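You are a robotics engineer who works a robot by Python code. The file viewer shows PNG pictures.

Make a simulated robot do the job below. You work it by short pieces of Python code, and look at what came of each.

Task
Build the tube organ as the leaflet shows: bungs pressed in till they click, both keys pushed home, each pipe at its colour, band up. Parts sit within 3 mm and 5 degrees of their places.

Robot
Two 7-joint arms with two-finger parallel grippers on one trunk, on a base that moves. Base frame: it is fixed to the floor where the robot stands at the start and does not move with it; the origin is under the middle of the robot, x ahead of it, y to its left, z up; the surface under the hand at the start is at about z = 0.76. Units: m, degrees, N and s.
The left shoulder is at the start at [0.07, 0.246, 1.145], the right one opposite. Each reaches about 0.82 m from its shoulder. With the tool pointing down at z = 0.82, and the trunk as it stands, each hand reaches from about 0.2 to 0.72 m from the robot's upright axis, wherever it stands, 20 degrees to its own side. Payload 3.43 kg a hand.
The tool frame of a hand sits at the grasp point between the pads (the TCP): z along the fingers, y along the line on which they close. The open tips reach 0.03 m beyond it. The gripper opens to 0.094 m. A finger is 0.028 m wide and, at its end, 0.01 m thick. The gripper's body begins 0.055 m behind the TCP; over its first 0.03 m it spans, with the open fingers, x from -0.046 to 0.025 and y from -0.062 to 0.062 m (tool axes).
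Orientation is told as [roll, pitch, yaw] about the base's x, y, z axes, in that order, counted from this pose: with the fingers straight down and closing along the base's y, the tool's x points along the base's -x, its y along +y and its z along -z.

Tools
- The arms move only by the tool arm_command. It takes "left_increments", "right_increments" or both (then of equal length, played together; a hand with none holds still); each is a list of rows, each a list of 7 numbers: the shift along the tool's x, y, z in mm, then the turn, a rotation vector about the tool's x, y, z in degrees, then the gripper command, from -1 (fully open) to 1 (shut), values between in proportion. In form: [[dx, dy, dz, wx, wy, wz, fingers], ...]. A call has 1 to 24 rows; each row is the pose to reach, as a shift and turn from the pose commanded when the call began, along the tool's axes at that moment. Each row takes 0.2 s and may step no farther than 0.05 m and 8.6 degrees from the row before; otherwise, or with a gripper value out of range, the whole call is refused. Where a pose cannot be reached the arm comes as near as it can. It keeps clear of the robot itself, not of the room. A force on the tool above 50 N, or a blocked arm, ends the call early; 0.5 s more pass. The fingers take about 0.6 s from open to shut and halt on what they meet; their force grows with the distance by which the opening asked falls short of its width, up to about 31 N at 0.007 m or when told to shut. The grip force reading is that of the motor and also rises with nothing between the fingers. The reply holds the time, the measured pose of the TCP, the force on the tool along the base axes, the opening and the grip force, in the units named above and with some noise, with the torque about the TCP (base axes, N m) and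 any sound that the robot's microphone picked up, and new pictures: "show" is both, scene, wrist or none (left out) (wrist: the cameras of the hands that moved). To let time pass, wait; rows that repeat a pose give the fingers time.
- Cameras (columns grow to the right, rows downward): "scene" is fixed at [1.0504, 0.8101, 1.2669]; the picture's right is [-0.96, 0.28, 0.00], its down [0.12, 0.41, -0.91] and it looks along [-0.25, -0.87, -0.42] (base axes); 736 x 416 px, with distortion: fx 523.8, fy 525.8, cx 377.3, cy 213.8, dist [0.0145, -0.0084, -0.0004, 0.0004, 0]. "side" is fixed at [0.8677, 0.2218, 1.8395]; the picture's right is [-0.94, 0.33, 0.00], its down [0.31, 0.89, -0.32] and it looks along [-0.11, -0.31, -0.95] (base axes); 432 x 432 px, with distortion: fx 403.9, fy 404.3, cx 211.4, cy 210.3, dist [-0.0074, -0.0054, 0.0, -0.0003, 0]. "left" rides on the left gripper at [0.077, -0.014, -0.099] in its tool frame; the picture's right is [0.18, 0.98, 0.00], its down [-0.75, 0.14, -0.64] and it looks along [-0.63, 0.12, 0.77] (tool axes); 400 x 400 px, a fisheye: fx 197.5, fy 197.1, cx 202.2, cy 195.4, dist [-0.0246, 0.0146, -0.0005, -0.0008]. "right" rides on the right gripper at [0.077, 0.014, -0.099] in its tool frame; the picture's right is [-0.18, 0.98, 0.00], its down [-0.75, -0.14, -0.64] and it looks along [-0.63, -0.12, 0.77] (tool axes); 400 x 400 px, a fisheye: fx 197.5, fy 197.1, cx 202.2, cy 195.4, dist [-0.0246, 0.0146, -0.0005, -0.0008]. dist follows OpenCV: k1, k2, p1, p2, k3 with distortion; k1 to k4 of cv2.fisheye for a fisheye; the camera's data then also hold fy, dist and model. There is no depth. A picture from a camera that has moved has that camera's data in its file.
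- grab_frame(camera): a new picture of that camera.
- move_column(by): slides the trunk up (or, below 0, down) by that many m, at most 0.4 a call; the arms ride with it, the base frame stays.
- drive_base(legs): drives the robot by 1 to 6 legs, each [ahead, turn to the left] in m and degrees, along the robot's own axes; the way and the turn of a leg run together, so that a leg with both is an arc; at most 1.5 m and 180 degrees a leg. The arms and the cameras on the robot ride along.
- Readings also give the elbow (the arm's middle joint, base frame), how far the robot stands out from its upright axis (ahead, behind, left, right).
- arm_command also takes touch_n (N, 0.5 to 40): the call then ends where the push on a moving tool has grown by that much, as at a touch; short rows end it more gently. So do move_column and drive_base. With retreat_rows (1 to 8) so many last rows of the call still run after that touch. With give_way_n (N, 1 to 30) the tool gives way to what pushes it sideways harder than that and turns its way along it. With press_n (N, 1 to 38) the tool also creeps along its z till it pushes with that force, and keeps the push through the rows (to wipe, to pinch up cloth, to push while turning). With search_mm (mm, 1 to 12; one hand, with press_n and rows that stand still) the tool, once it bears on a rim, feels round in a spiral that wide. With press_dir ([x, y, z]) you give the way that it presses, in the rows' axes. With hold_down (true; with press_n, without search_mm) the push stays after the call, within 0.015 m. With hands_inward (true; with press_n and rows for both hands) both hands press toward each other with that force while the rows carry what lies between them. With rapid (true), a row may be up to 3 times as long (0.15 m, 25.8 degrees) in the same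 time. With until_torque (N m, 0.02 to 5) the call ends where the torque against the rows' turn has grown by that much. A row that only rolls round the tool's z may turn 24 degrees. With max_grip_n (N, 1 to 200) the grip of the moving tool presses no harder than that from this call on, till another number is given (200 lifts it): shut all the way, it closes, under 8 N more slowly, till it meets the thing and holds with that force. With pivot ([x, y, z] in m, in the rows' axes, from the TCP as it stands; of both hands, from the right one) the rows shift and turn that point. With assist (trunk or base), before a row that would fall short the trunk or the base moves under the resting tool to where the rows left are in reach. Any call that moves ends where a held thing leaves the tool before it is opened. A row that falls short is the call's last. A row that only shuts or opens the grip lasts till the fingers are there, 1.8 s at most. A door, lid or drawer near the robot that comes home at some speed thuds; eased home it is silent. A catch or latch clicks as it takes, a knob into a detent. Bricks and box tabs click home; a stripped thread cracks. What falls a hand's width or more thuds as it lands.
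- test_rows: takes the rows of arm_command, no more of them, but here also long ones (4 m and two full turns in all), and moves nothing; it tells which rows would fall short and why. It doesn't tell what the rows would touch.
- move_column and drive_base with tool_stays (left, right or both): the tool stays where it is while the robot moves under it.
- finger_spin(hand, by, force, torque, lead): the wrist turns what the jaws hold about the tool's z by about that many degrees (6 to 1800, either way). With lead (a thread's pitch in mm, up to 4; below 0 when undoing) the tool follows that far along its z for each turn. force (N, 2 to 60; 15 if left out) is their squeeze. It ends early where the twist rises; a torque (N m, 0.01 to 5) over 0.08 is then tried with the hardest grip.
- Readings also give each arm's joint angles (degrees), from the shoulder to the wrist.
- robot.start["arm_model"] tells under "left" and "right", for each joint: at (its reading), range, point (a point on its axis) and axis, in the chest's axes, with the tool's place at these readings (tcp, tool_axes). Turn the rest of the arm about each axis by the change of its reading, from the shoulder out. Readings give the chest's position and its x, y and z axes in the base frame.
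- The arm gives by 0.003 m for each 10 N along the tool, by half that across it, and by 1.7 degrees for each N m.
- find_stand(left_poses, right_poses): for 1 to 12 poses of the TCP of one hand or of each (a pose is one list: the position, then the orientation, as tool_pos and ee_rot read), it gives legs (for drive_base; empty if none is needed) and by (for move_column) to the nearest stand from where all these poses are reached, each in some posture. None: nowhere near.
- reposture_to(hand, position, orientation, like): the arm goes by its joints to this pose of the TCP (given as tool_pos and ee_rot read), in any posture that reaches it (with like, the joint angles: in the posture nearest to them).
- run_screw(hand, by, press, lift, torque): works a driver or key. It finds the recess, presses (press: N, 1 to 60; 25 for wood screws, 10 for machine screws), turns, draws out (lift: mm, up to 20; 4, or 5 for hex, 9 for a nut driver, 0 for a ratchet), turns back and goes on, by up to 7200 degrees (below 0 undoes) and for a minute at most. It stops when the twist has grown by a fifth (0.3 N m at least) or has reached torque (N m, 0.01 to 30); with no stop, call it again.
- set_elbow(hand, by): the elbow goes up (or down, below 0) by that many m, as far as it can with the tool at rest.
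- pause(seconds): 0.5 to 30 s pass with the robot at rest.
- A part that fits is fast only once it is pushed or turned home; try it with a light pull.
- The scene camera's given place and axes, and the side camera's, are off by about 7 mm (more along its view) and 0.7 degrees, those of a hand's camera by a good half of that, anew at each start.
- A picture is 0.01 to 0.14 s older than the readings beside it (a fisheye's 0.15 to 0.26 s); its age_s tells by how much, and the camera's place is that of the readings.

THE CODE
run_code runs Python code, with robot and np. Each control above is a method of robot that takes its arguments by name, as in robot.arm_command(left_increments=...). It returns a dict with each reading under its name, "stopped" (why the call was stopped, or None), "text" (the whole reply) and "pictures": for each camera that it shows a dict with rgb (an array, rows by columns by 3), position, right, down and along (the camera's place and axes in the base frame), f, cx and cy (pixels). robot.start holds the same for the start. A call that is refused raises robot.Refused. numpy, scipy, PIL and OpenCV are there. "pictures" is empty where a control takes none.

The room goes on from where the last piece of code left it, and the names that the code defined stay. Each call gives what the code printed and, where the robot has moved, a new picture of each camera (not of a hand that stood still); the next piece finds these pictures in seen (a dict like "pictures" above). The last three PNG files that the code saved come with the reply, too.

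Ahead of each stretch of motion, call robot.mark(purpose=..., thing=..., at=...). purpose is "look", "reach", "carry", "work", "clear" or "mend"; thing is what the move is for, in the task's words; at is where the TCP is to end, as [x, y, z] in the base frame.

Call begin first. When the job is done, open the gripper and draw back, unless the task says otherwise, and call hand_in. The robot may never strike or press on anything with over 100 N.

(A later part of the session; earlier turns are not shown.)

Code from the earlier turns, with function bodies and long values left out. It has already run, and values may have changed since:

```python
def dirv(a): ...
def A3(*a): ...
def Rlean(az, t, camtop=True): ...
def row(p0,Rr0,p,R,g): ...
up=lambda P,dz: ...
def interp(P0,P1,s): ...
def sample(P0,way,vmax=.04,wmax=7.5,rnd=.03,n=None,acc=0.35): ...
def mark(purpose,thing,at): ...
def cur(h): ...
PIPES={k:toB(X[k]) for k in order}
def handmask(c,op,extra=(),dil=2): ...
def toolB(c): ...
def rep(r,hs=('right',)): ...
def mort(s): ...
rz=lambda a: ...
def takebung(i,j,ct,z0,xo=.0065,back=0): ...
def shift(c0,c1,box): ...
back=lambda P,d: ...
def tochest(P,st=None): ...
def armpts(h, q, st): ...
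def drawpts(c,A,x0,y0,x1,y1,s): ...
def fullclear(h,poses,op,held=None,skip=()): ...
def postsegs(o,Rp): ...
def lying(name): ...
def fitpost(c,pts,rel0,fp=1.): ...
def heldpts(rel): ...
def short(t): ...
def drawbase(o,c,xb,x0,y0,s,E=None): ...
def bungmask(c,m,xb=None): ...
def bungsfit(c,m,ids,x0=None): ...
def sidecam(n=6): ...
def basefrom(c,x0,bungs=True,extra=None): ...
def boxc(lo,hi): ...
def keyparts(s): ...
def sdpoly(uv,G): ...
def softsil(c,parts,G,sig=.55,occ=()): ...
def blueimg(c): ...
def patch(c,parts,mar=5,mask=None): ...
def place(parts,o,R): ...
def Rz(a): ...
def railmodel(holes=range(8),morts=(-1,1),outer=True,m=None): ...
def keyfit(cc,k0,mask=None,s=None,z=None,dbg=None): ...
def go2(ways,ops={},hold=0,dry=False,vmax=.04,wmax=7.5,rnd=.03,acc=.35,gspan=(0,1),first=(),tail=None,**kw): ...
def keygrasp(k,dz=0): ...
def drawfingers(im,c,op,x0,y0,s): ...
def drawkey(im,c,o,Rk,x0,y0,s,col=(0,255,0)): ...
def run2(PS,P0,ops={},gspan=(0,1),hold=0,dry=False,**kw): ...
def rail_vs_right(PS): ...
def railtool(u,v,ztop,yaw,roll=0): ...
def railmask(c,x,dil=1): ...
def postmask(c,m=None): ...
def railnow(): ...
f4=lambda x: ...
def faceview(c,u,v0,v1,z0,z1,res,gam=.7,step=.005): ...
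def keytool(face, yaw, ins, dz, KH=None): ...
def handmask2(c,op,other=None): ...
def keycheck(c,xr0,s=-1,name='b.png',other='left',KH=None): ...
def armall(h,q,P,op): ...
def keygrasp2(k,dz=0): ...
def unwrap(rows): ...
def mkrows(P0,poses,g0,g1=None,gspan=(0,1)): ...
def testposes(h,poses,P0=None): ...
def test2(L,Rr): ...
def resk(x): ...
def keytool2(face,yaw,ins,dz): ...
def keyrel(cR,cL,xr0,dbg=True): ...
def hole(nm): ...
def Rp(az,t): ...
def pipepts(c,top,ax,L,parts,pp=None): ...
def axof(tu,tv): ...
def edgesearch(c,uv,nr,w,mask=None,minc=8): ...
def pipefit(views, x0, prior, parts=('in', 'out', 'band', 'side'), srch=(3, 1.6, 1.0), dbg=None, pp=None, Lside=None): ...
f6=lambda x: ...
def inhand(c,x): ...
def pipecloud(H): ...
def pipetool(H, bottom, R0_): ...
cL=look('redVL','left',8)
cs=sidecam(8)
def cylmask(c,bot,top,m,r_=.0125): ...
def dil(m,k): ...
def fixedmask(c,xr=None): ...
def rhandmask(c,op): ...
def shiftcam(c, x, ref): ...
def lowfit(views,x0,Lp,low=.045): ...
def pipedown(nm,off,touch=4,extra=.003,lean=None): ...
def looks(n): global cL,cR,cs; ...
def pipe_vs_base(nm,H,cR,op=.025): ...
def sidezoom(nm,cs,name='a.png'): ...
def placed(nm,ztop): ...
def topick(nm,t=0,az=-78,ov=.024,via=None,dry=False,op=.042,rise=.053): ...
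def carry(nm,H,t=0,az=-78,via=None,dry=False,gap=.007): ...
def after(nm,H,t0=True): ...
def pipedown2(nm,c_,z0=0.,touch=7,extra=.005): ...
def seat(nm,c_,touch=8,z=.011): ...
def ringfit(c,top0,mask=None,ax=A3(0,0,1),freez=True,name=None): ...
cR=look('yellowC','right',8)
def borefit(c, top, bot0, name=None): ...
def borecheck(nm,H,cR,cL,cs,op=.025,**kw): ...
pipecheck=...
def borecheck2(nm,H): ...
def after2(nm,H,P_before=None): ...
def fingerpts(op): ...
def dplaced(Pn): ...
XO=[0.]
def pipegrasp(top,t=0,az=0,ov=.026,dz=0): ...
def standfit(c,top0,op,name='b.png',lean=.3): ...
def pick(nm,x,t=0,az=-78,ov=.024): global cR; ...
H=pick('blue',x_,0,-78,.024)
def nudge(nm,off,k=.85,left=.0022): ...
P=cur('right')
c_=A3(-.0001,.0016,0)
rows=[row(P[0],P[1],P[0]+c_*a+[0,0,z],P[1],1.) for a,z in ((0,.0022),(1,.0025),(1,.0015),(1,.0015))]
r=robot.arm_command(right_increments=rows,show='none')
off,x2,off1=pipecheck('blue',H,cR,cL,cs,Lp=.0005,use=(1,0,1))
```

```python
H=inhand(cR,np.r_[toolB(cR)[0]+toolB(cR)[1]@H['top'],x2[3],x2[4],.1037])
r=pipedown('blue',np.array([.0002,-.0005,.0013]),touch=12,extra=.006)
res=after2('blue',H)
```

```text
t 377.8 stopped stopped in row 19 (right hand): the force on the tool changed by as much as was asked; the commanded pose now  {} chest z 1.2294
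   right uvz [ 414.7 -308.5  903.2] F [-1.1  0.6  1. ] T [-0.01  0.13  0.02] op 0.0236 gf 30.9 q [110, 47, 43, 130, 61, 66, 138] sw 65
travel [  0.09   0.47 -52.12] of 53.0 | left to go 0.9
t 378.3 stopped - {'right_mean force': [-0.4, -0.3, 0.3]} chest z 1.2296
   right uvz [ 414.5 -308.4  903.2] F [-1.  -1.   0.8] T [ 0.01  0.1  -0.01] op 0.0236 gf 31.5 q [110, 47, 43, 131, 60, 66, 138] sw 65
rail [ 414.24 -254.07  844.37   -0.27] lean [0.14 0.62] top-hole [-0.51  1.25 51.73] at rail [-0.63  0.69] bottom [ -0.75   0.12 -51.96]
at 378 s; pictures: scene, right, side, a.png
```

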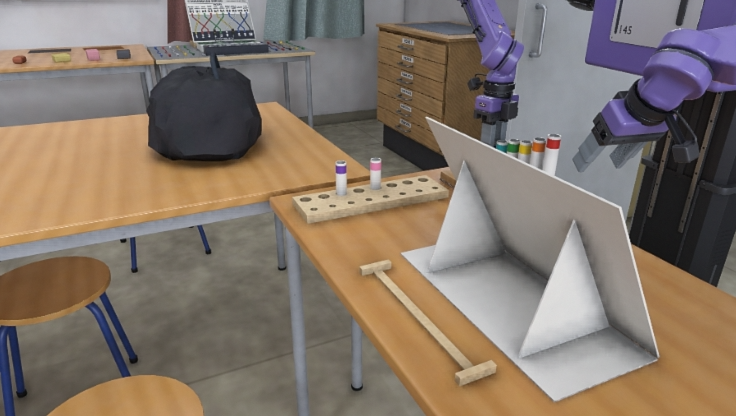

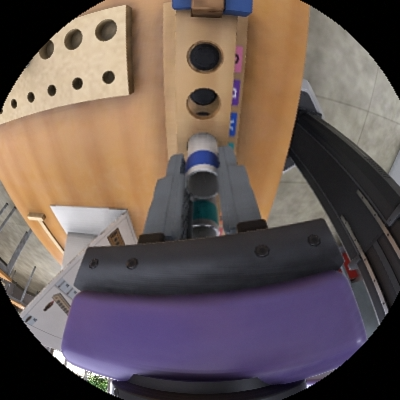

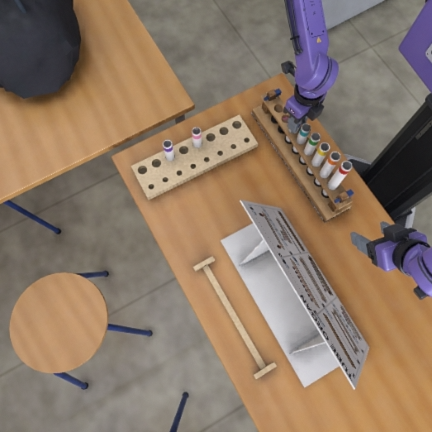

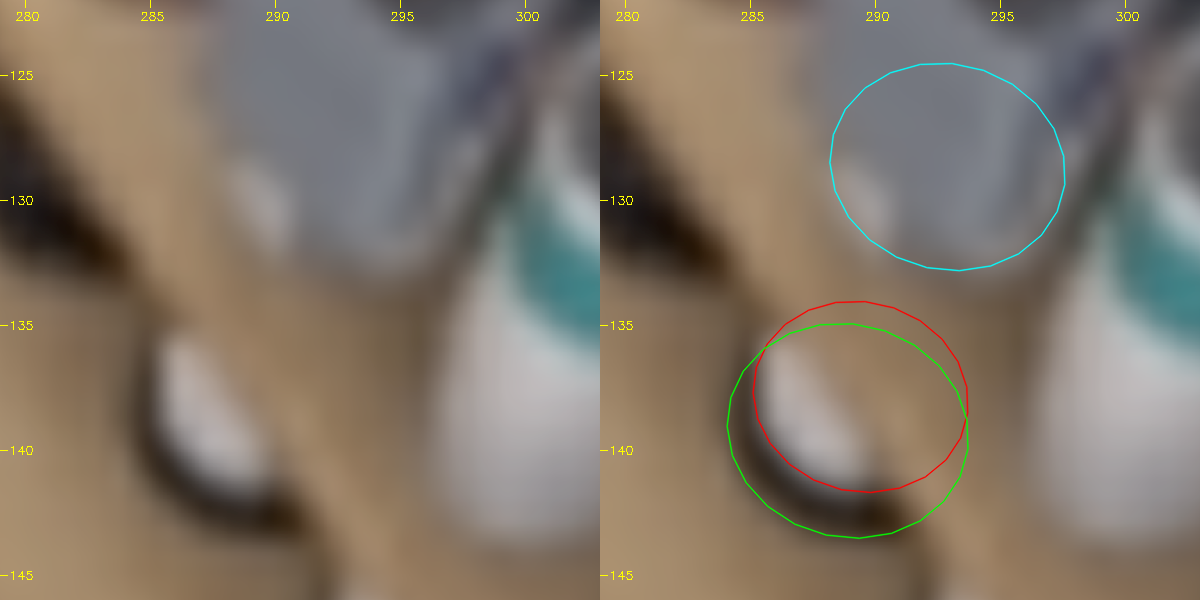

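```python
placed('blue',.896)
for t_ in (8,10,12,14):
    for az_ in (-45,-30,-15,-6):
        XO[0]=.002*t_/18
        T=pipegrasp(PIPES['purple'],t_,az_,.024); ps=sample(cur('right'),[up(cur('right'),.05),up(T,.056),T,up(T,.045)],.06,12,[.01,.01,.001])
        try: s=testposes('right',ps)
        except Exception as e: s=str(e)
        print(t_,az_,len(ps),s[:140].replace('\n',' '))
```

```text
8 -45 11 every row is in reach
8 -30 11 every row is in reach
8 -15 11 every row is in reach
8 -6 11 every row is in reach
10 -45 11 every row is in reach
10 -30 11 every row is in reach
10 -15 11 every row is in reach
10 -6 11 every row is in reach
12 -45 11 every row is in reach
12 -30 11 every row is in reach
12 -15 11 every row is in reach
12 -6 11 every row is in reach
14 -45 11 every row is in reach
14 -30 11 every row is in reach
14 -15 11 every row is in reach
14 -6 11 every row is in reach
at 378 s; pictures: scene, side
```

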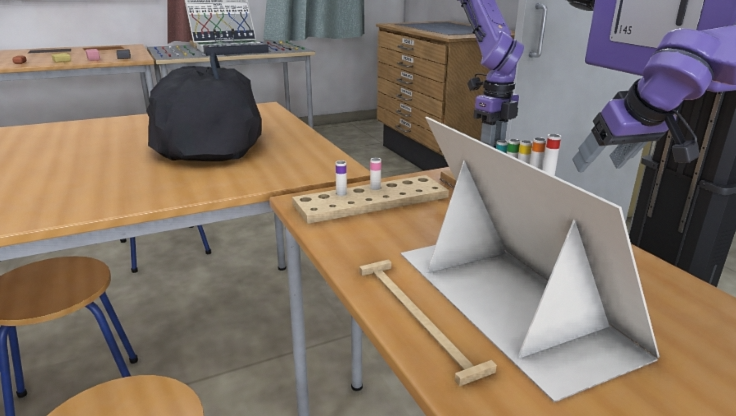

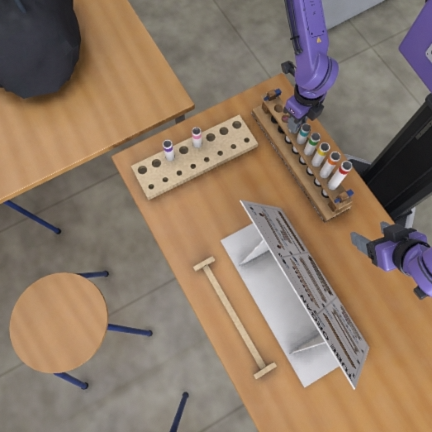

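```python
for t_,az_ in ((0,-78),(8,-45),(12,-60),(12,-45),(12,-30),(12,-6),(14,-45)):
    XO[0]=.002*t_/18
    T=pipegrasp(PIPES['purple'],t_,az_,.024); ps=sample(cur('right'),[up(cur('right'),.05),up(T,.056),T],.05,10,[.01,.01])
    print(t_,az_,testposes('right',ps)[:100].replace('\n',' ')); fullclear('right',ps,.042)
```

```text
0 -78 right hand would fall short: row 10, 11 (row 10: the arm is stretched; short by 0.012 m and 0.0 degr
{'arm': {}, 'hand': {'pipes': (8, 10), 'teal': (5, 0), 'blue': (6, 0)}} end q [77.  8. 56. 11. 99. 84. 51.] sw [66. 63. 59. 55.] err 9.2
8 -45 every row is in reach
{'arm': {}, 'hand': {'pipes': (8, 10), 'teal': (5, 0), 'blue': (6, 0)}} end q [83. 16. 53. 32. 94. 71. 37.] sw [66. 62. 56. 54.] err 0.0
12 -60 every row is in reach
{'arm': {}, 'hand': {'pipes': (8, 10), 'teal': (5, 0), 'blue': (6, 0)}} end q [84. 14. 52. 34. 89. 71. 57.] sw [66. 61. 56. 53.] err 0.0
12 -45 every row is in reach
{'arm': {}, 'hand': {'pipes': (8, 10), 'teal': (5, 0), 'blue': (6, 0)}} end q [86. 18. 52. 40. 89. 66. 46.] sw [66. 61. 56. 54.] err 0.0
12 -30 every row is in reach
{'arm': {}, 'hand': {'pipes': (8, 10), 'teal': (5, 0), 'blue': (6, 0)}} end q [86. 21. 52. 44. 91. 62. 33.] sw [66. 61. 56. 55.] err 0.0
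12 -6 every row is in reach
{'arm': {}, 'hand': {'pipes': (8, 11), 'teal': (5, 0), 'blue': (6, 0)}} end q [86. 24. 54. 46. 95. 59.  6.] sw [66. 62. 57. 57.] err 0.0
14 -45 every row is in reach
{'arm': {}, 'hand': {'pipes': (8, 10), 'teal': (5, 0), 'blue': (6, 0)}} end q [86. 19. 51. 43. 87. 64. 50.] sw [66. 61. 55. 53.] err 0.0
at 378 s; pictures: scene, side
```

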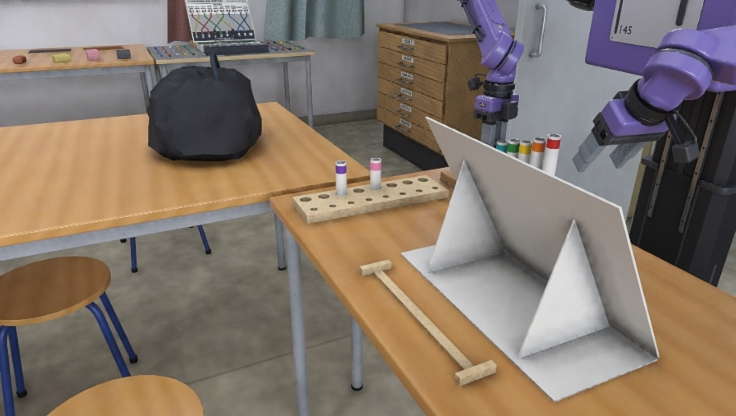

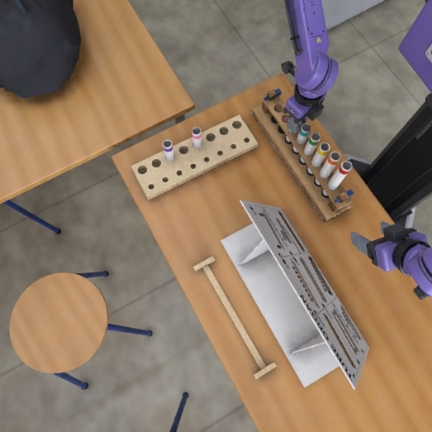

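```python
XO[0]=.0013
P=cur('right'); HVp=pipegrasp(PIPES['purple'],12,-35,.024,dz=.036)
viaP=[(A3(.56,-.375,.958),interp(P,HVp,.5)[1])]
topick('purple',12,-35,.024,via=viaP,dry=True,rise=.05)
x=topick('purple',12,-35,.024,via=viaP,rise=.05)
x_=standfit(cR,PIPES['purple']+[0,0,.001],.042); print(f6(x_))
```

```text
{'arm': {}, 'hand': {'pipes': (20, 13), 'rail': (40, 0), 'teal': (5, 0), 'blue': (6, 0)}} end q [92. 22. 51. 49. 89. 66. 38.] sw [66. 64. 59. 56. 54.] err 0.0
14 rows
every row is in reach
{'arm': {}, 'hand': {'pipes': (20, 13), 'rail': (40, 0), 'teal': (5, 0), 'blue': (6, 0)}} end q [92. 22. 51. 49. 89. 66. 38.] sw [66. 64. 59. 56. 54.] err 0.0
14 rows
t 382.1 stopped - {'right_mean force': [0.4, -0.0, -0.6]} chest z 1.2296
   right uvz [ 738.5 -435.5  897.2] F [-0.3 -0.8  0.8] T [ 0.03 -0.   -0.02] op 0.0415 gf 0.0 q [92, 22, 52, 49, 88, 66, 38] sw 55
      cam-pose [ 739.7 -436.6  896.7] off aim [ 2.7 -1.2  1.2] [-0.01 -0.34 -0.32]
pipe [ 741.67 -437.16  853.05   -0.1    -0.04   73.01] {'in': (34, 0.17), 'out': (13, 0.53), 'b0': (13, 0.23), 'b1': (13, 0.11), 'side': (40, 0.49)} from hand [  2.01  -0.56 -43.68]
pipe [ 741.61 -437.05  852.67   -0.11   -0.04   74.01] {'in': (34, 0.18), 'out': (13, 0.5), 'b0': (13, 0.2), 'b1': (13, 0.09), 'side': (41, 0.48)} from hand [  1.96  -0.45 -44.07]
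[ 741.61 -437.05  852.67   -0.11   -0.04   74.01]
at 382 s; pictures: scene, right, side, a.png, b.png
```

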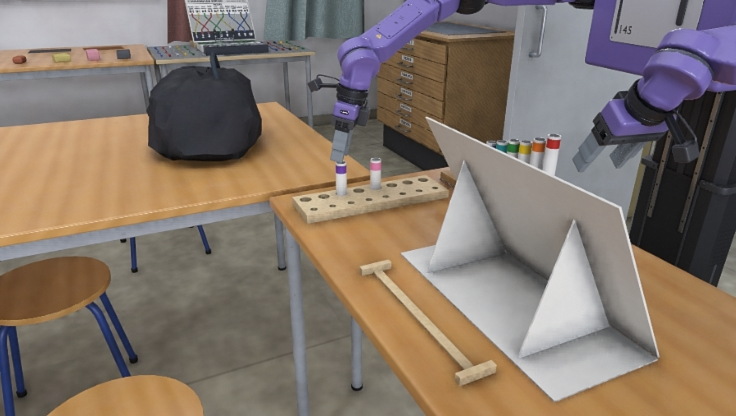

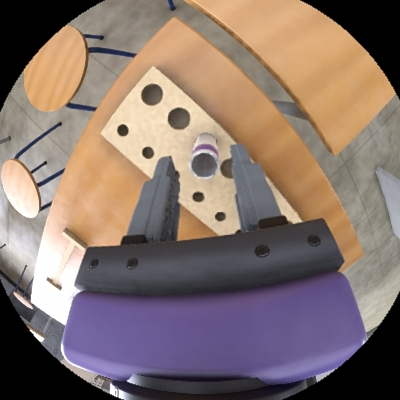

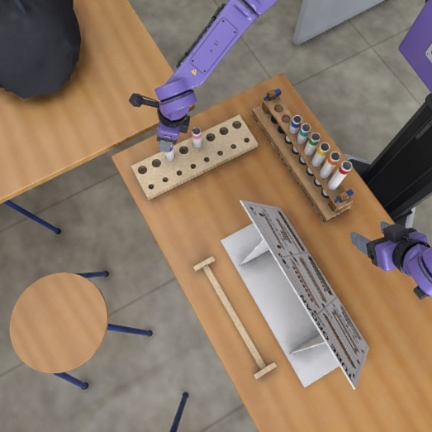

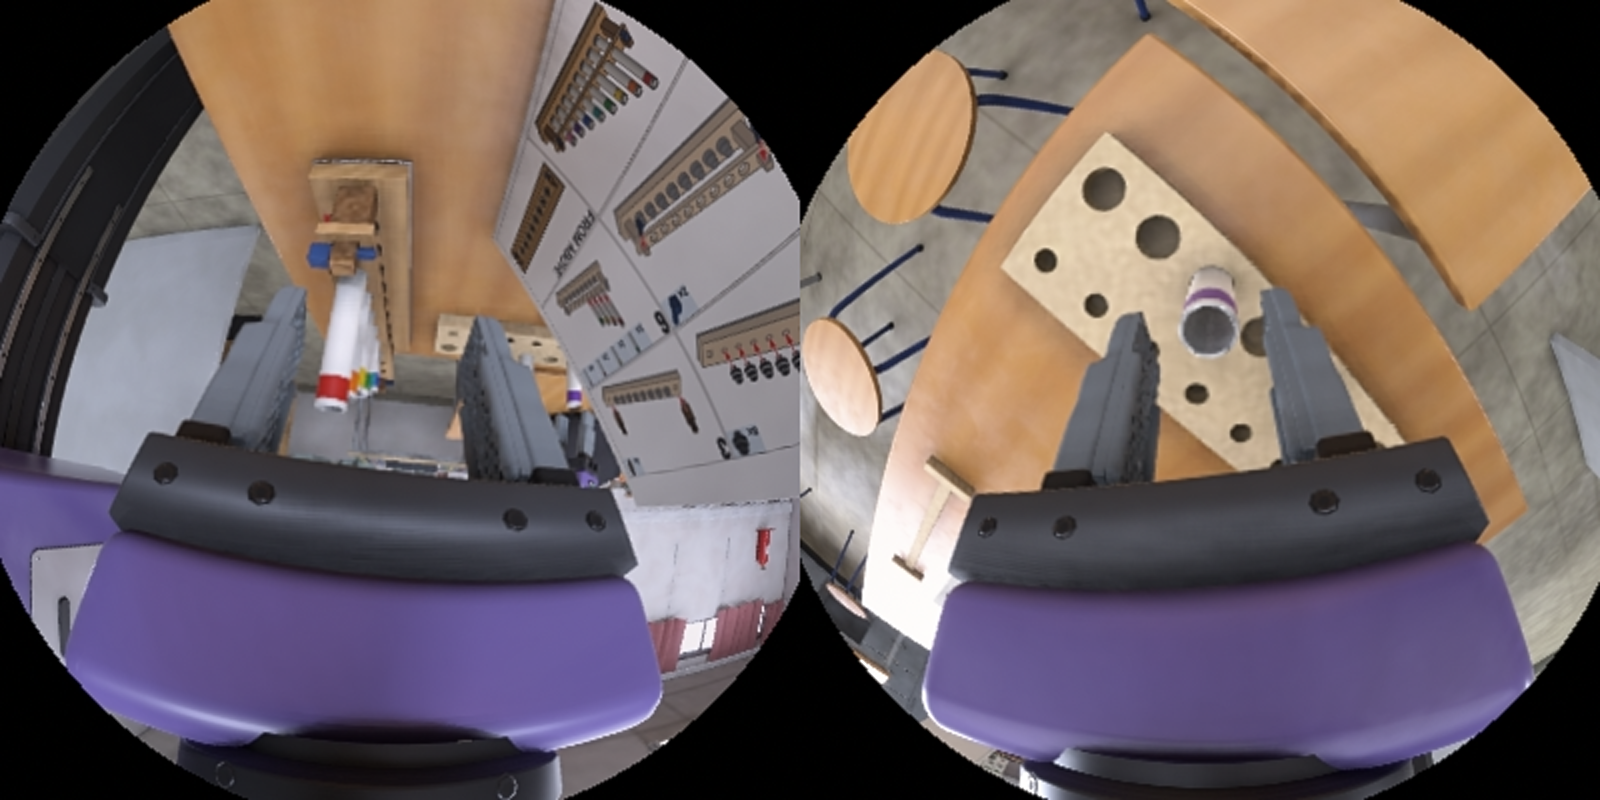

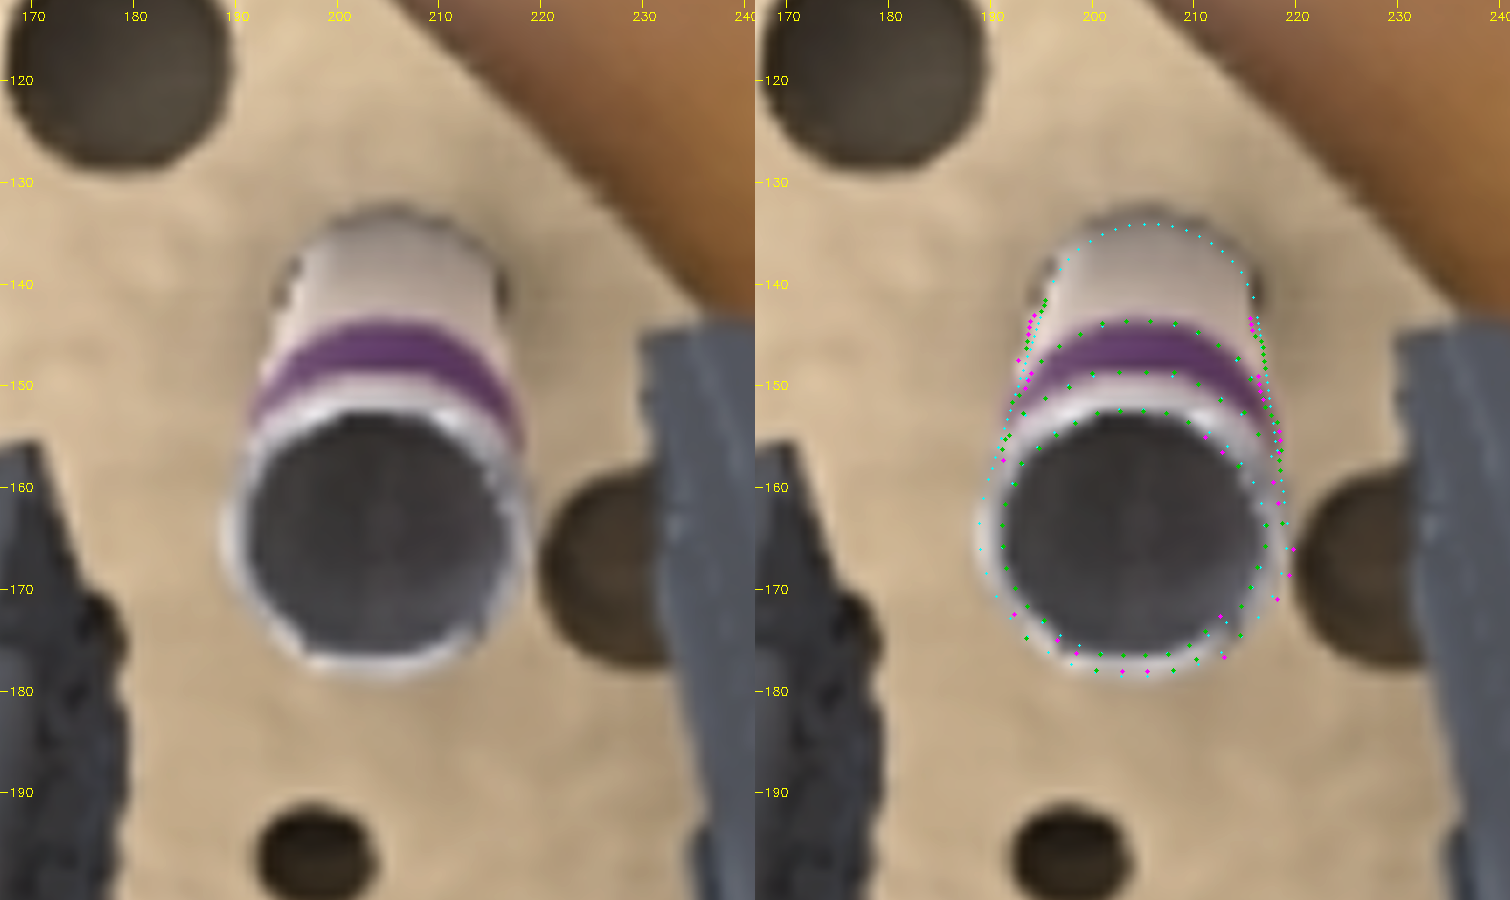

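```python
H=pick('purple',x_,12,-35,.024)
P=cur('right'); print(f4(P[0]))
HVr=pipetool(H,hole('purple')+[0,0,.006],Rlean(-84,12,True)); print(f4(HVr[0]))
f=lambda s:interp(P,HVr,s)[1]
viaU=[(A3(P[0][0]-.035,P[0][1]+.058,.93),f(.25)),(A3(HVr[0][0]+.07,HVr[0][1]-.012,HVr[0][2]+.026),f(.85))]
carry('purple',H,12,-84,via=viaU,dry=True,gap=.006)
```

```text
t 384.2 stopped - {'right_mean force': [-0.0, -0.0, 0.5]} chest z 1.2296
   right uvz [ 738.1 -435.1  859.1] F [ 1.3 -0.8  0. ] T [-0.05 -0.   -0.02] op 0.024 gf 31.1 q [86, 19, 53, 42, 90, 64, 36] sw 55
      cam-pose [ 739.2 -436.2  860.8] off aim [-0.  -0.8  0.6] [0.23 0.09 0.23]
pipe [ 738.52 -434.59  853.19   -0.05   -0.01   73.67] {'in': (10, 0.34), 'out': (2, 0.82), 'b0': (5, 0.18), 'b1': (4, 0.69), 'side': (10, 0.48)} from hand [-0.72  1.62 -7.61]
in hand [-3.04 -0.9   7.14] [ 0.204 -0.002 -0.979] L 0.0922
[ 739.24 -436.21  860.8 ]
[ 413.06 -352.61  949.5 ]
{'arm': {}, 'hand': {'blue': (28, 13)}, 'held': {'table': (27, 0), 'pipes': (38, 4), 'tray': (9, 0), 'rail': (7, 13), 'blue': (13, 13)}} end q [123.  47.  38. 135.  60.  79. 139.] sw [55. 54. 55. 58. 61.] err 0.0
15 rows
every row is in reach
at 384 s; pictures: scene, right, side, c.png
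```

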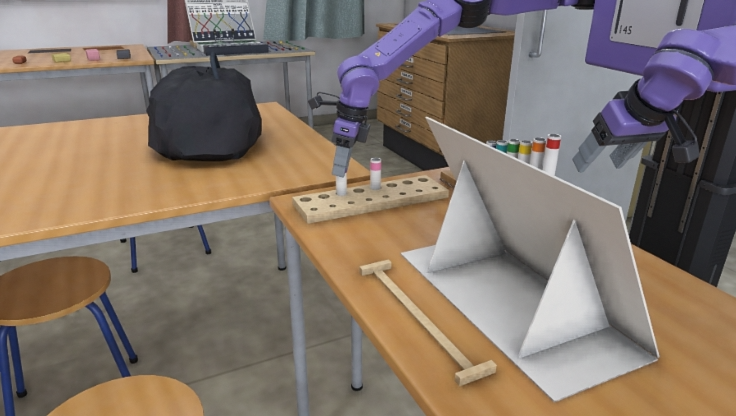

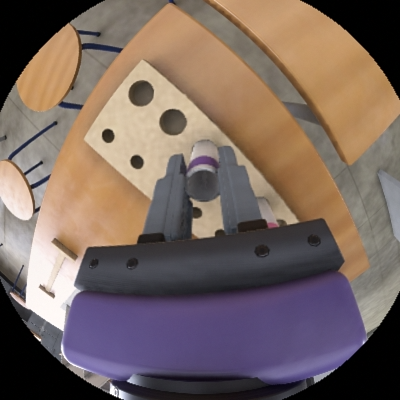

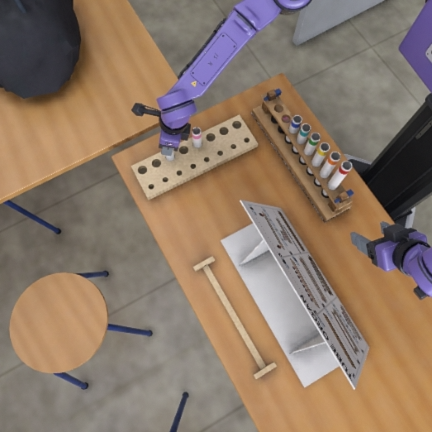

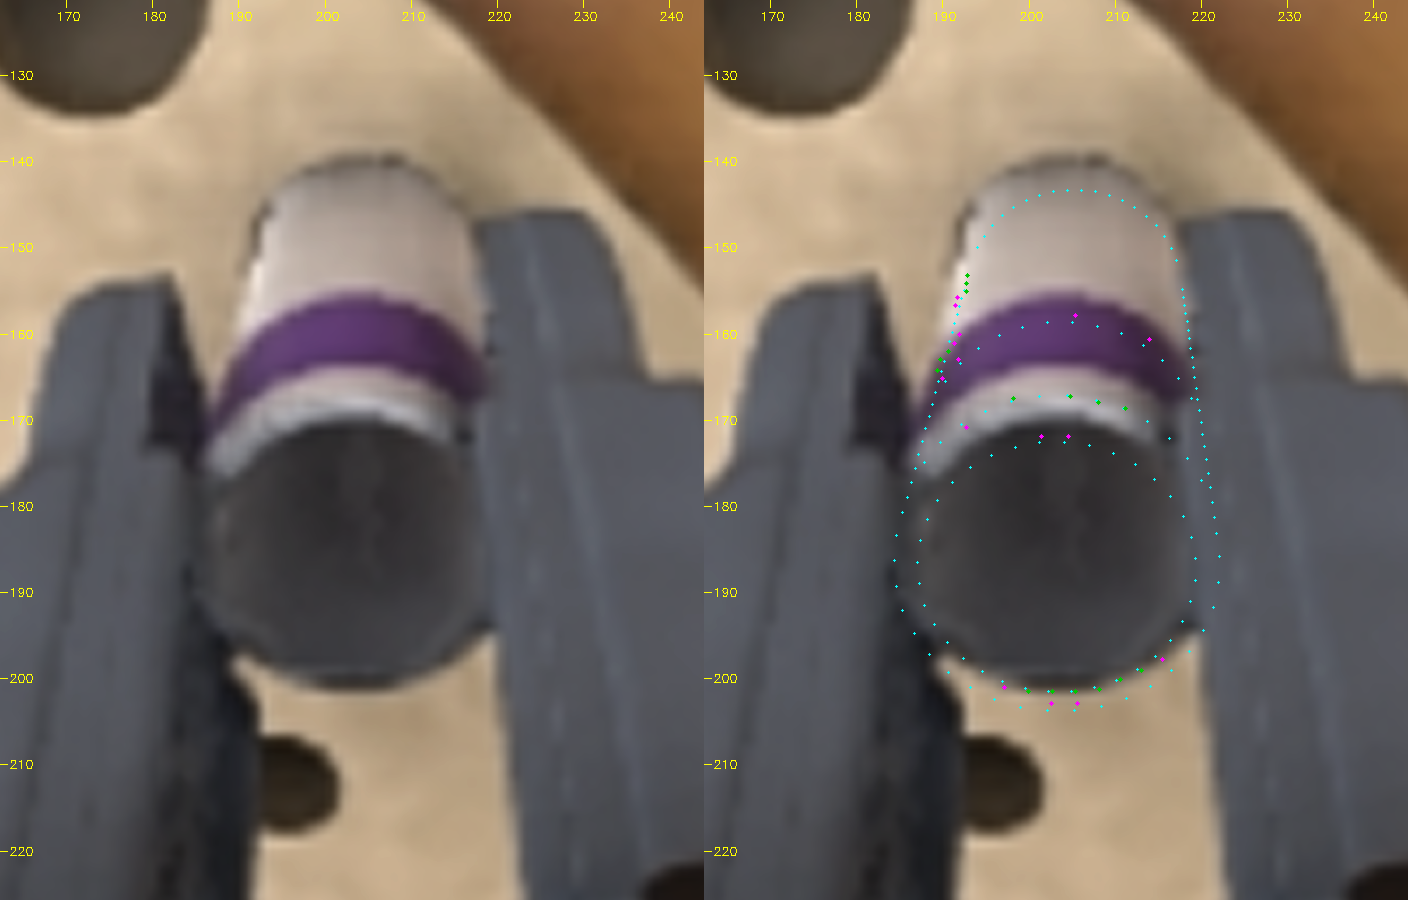

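```python
m=handmask(cR,.025)
x0=np.r_[xg0:=np.array([.73852,-.43459,.85319])+dirv(-35)*.0026+[-.0002,-.0003,0],0,0,.0742]
xg,q=pipefit([(cR,m)],x0,[.003,.003,.0015,.5,.5,.0001],parts=('in','band','side'),srch=(1.6,1.2,1.),dbg='c.png'); print(f6(xg),q)
xg[5]=xg[2]-.761; H=inhand(cR,xg); print('in hand',f4(H['top']),H['ax'].round(4),'L',round(H['L'],4))
```

```text
[ 740.42 -436.09  853.86   -0.26   -0.08   74.2 ] {np.str_('in'): (17, 0.57), np.str_('b0'): (8, 0.37), np.str_('b1'): (10, 0.21), np.str_('side'): (11, 0.23)}
in hand [-0.54 -0.75  6.98] [ 0.202  0.001 -0.98 ] L 0.0929
at 384 s; pictures: c.png
```

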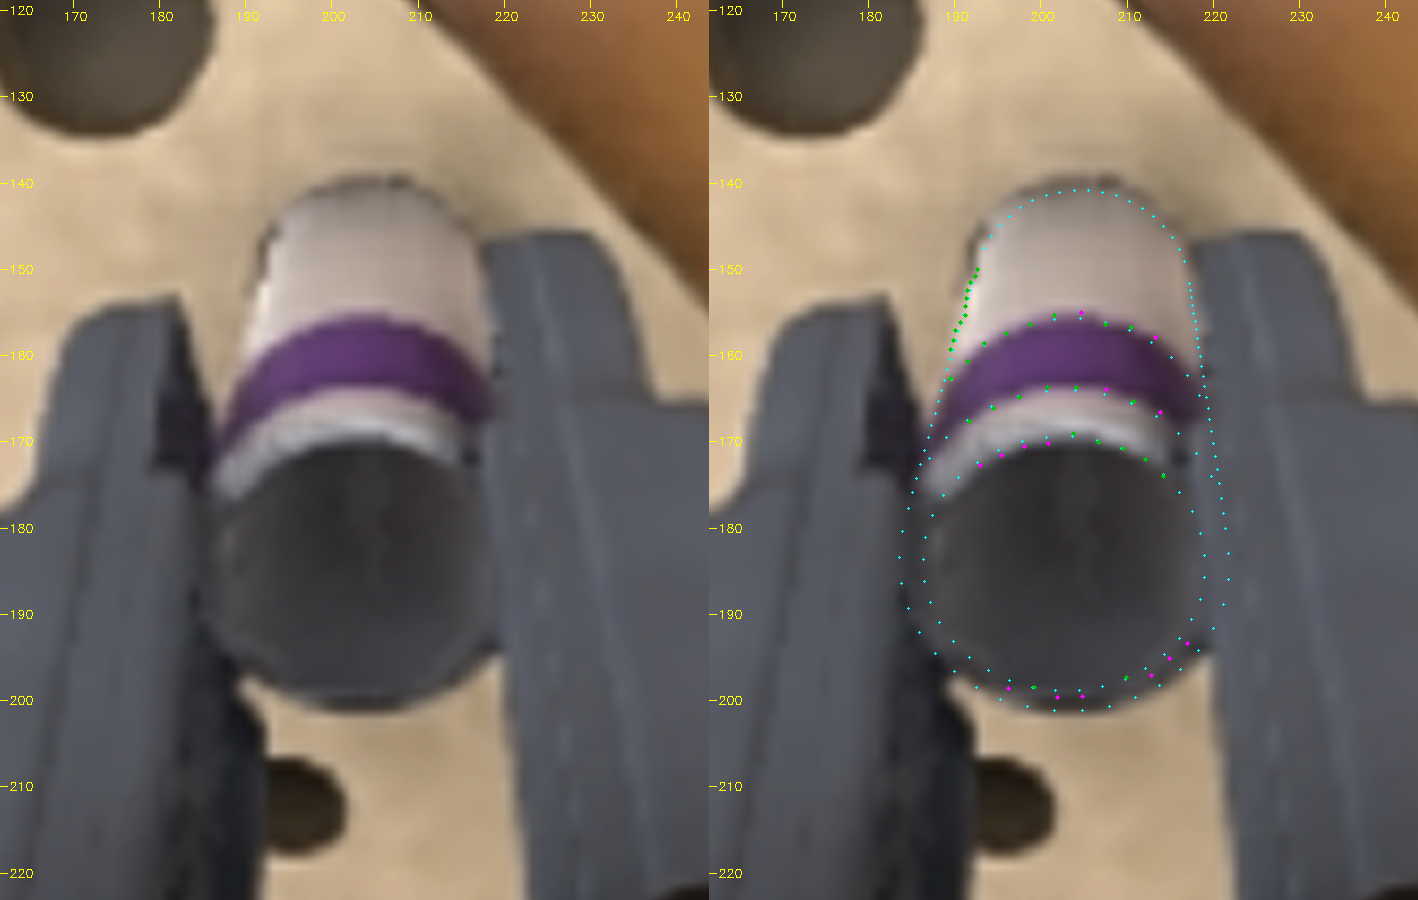

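```python
off,x2,off1=carry('purple',H,12,-84,via=viaU,gap=.006)
```

```text
{'arm': {}, 'hand': {'blue': (26, 13)}, 'held': {'table': (27, 0), 'pipes': (36, 4), 'tray': (9, 0), 'rail': (7, 13), 'blue': (13, 13)}} end q [123.  46.  38. 135.  61.  79. 139.] sw [55. 54. 55. 58. 61.] err 0.0
15 rows
t 387.8 stopped - {'right_mean force': [0.1, -0.1, -0.4]} chest z 1.2273
   right uvz [ 410.4 -348.8  948. ] F [ 0.6  0.3 -0.9] T [-0.04 -0.01 -0.01] op 0.024 gf 31.4 q [123, 45, 38, 135, 62, 78, 140] sw 60
      cam-pose [ 409.9 -348.7  947.2] off aim [-3.1  1.5 -2.3] [-0.15  0.2  -0.14]
  rail R [ 412.88 -254.79  842.67    0.33] (70, 0.24)
  rail S [ 415.78 -254.49  843.7    -0.42] (21, 0.08)
  by the grip [-3.06  0.1   4.76] lean [0.2  0.14]
  right cam   [-2.94 -0.38  4.94] lean [-0.02  0.48] L 93.1
  all cams    [-3.03 -0.54  6.  ] lean [-0.04  0.53] L 92.1 [(32, 0.19), (36, 0.17)]
at 388 s; pictures: scene, right, side, b.png, a.png
```

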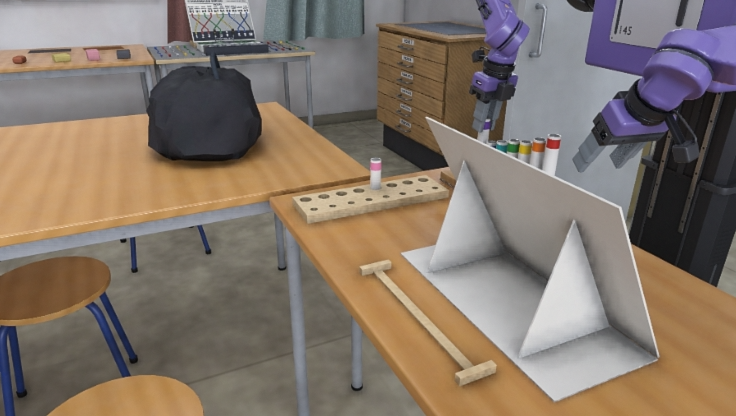

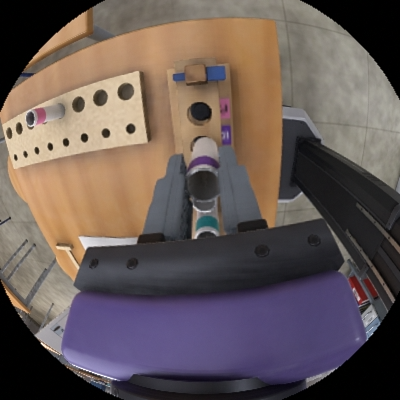

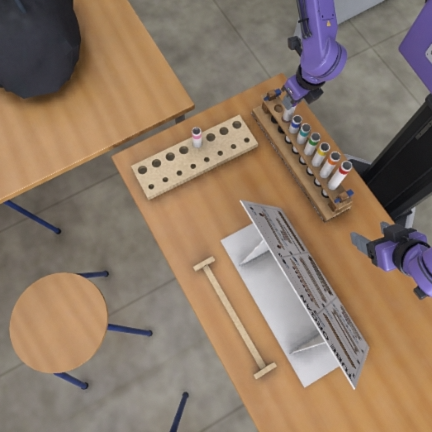

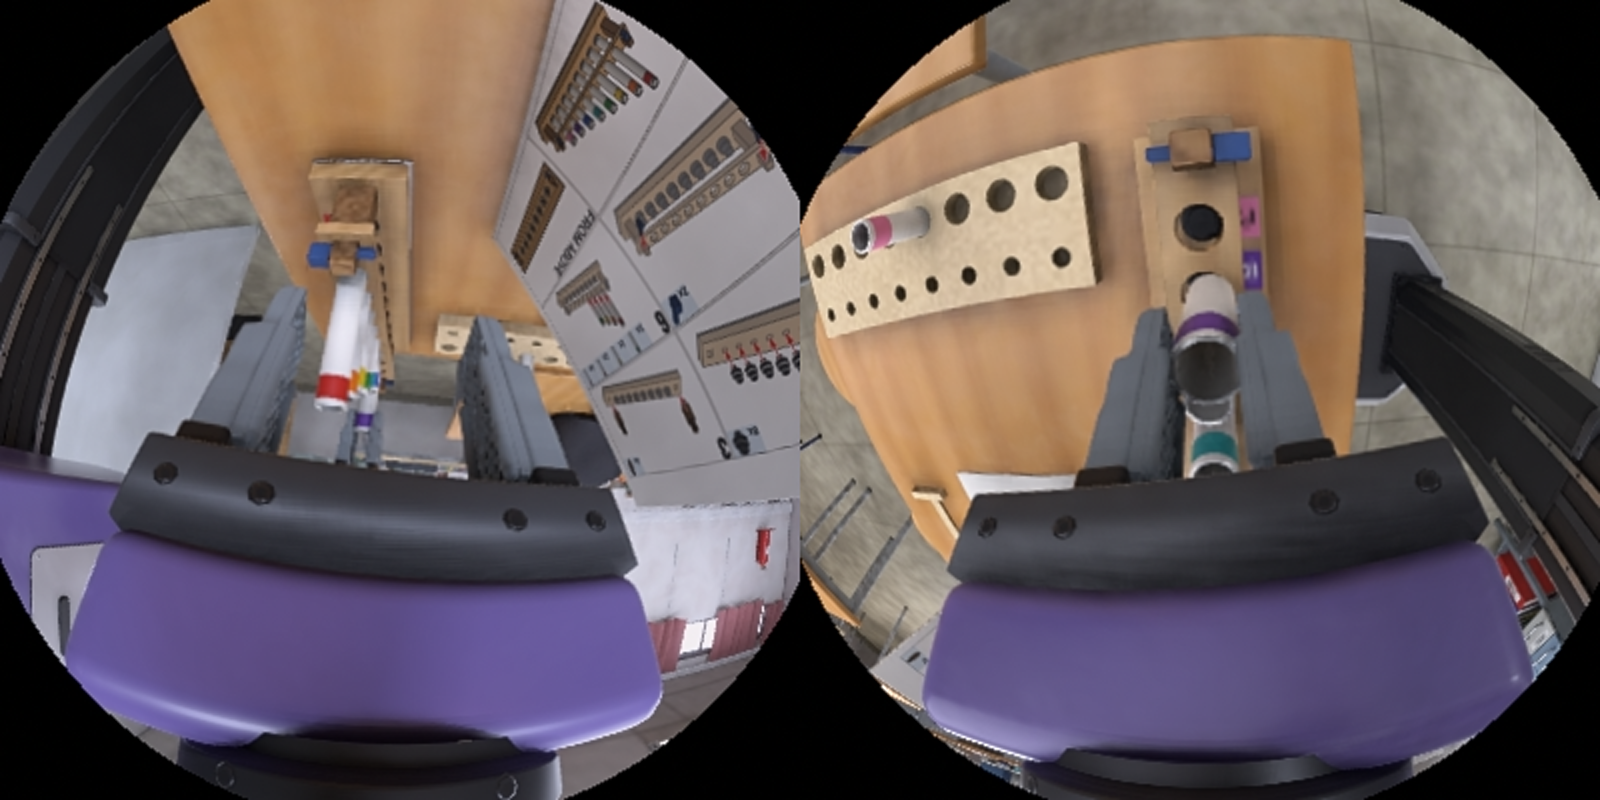

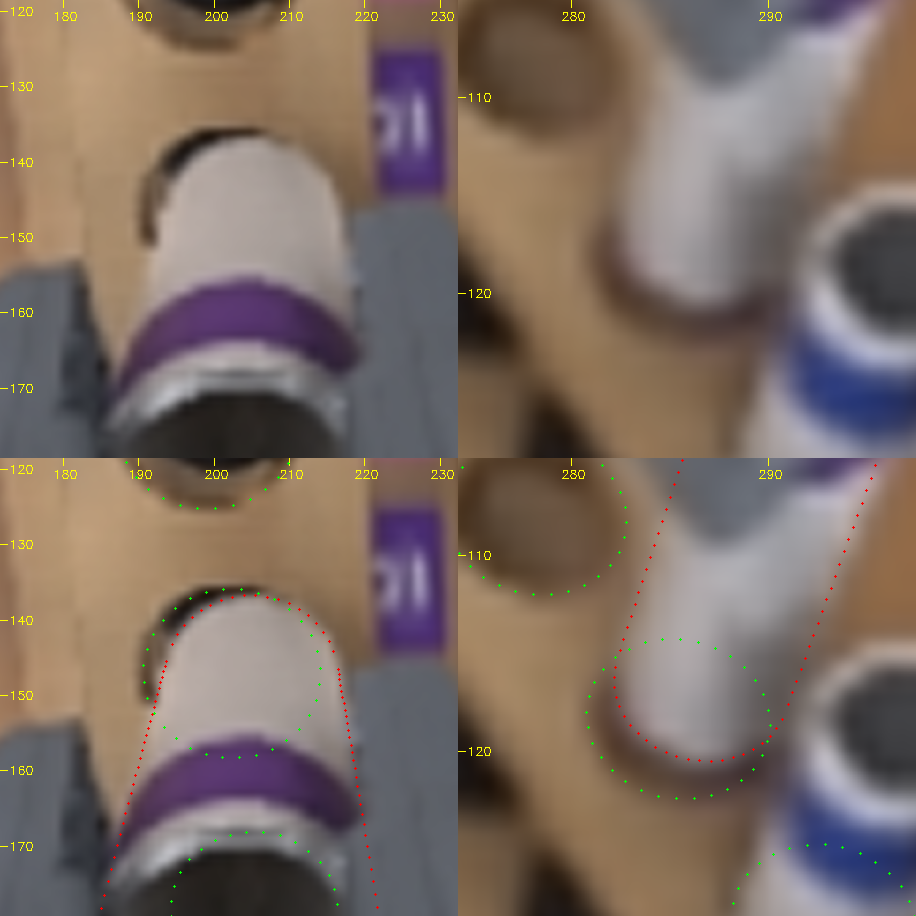

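```python
H['L']=.0927
def nudge(nm,c_,dz):
    P=cur('right'); c_=np.asarray(c_,float)
    mark('carry',nm+' pipe',P[0]+c_-[0,0,dz])
    rows=[row(P[0],P[1],P[0]+c_*a-[0,0,dz*b],P[1],1.) for a,b in ((.8,.2),(1,.7),(1,1),(1,1))]
    r=robot.arm_command(right_increments=rows,show='none'); rep(r,('right',)); print('asked',f4(c_-[0,0,dz]),'travel',f4(cur('right')[0]-P[0]))
    looks(nm+'N'); return pipecheck(nm,H,cR,cL,cs,Lp=.0007,use=(1,0,1))
off,x2,off1=nudge('purple',[.0022,.0007,0],.0028)
```

```text
t 388.8 stopped - {} chest z 1.2273
   right uvz [ 413.5 -347.8  946.3] F [-0.6  0.3 -0.6] T [-0.02 -0.02  0.01] op 0.024 gf 30.8 q [122, 45, 38, 135, 62, 78, 140] sw 60
asked [ 2.2  0.7 -2.8] travel [ 4.61 -1.02 -0.52]
  rail R [ 417.01 -255.59  845.09   -0.54] (65, 0.2)
  rail S [ 415.69 -254.78  843.7    -0.42] (15, 0.05)
  by the grip [-1.01 -0.04  1.97] lean [0.13 0.08]
  right cam   [-0.88 -0.31  2.17] lean [-0.1   0.29] L 92.7
  all cams    [-0.92 -0.44  2.83] lean [-0.11  0.32] L 92.3 [(31, 0.16), (41, 0.07)]
at 389 s; pictures: scene, right, side, a.png
```

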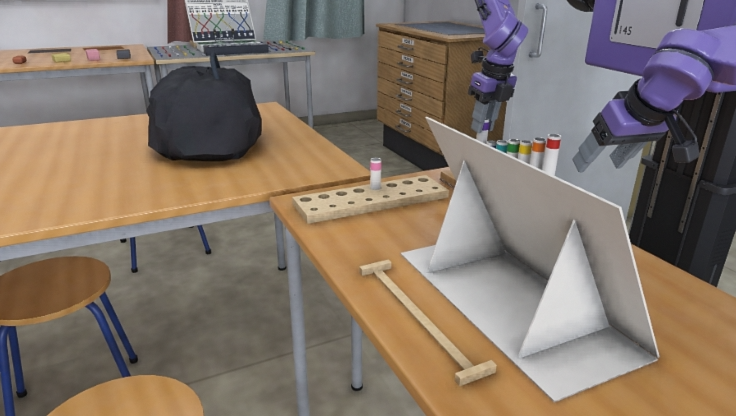

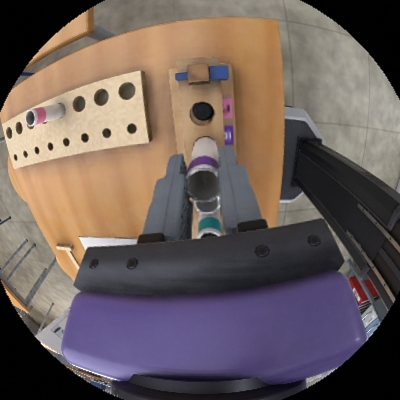

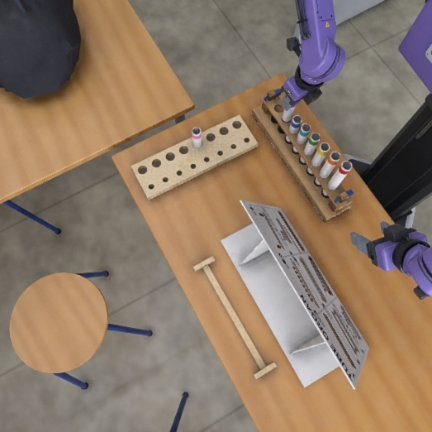

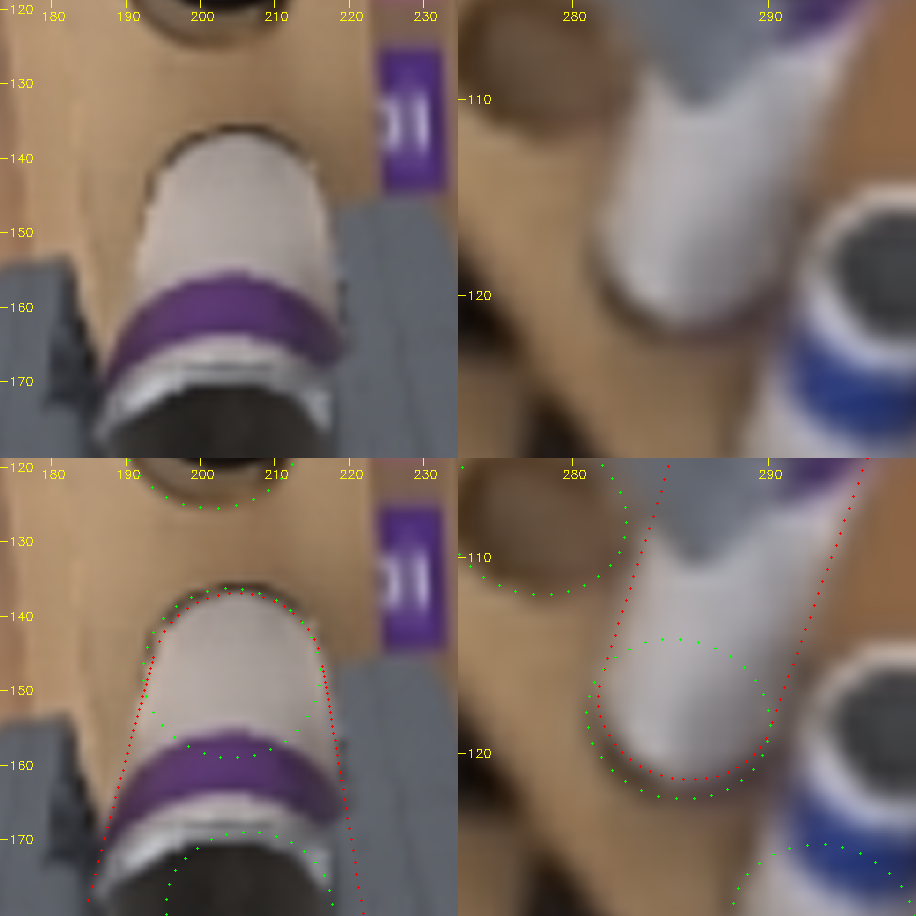

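```python
H=inhand(cR,np.r_[toolB(cR)[0]+toolB(cR)[1]@H['top'],x2[3],x2[4],.0926])
r=pipedown('purple',np.array([-.0004,-.0005,.0025]),touch=12,extra=.006)
res=after2('purple',H)
```

```text
t 392.8 stopped stopped in row 17 (right hand): the force on the tool changed by as much as was asked; the commanded pose now  {} chest z 1.2272
   right uvz [ 413.5 -346.7  900.1] F [ 0.4 -0.3 -1.4] T [ 0.02 -0.07 -0.01] op 0.0239 gf 30.8 q [114, 42, 37, 131, 56, 74, 146] sw 59
travel [ -0.63   1.76 -45.84] of 54.2 | left to go 8.4
t 393.3 stopped - {'right_mean force': [0.3, 0.0, -0.4]} chest z 1.2273
   right uvz [ 413.7 -346.9  900.2] F [ 0.1 -0.2  0.3] T [-0.02 -0.02  0.02] op 0.0239 gf 31.4 q [114, 42, 37, 131, 56, 74, 146] sw 59
rail [ 417.44 -255.63  843.85   -1.15] lean [-0.09  0.74] top-hole [-0.81  1.84 49.84] at rail [-0.74  1.2 ] bottom [ -0.68   0.64 -42.75]
at 393 s; pictures: scene, right, side, a.png
```

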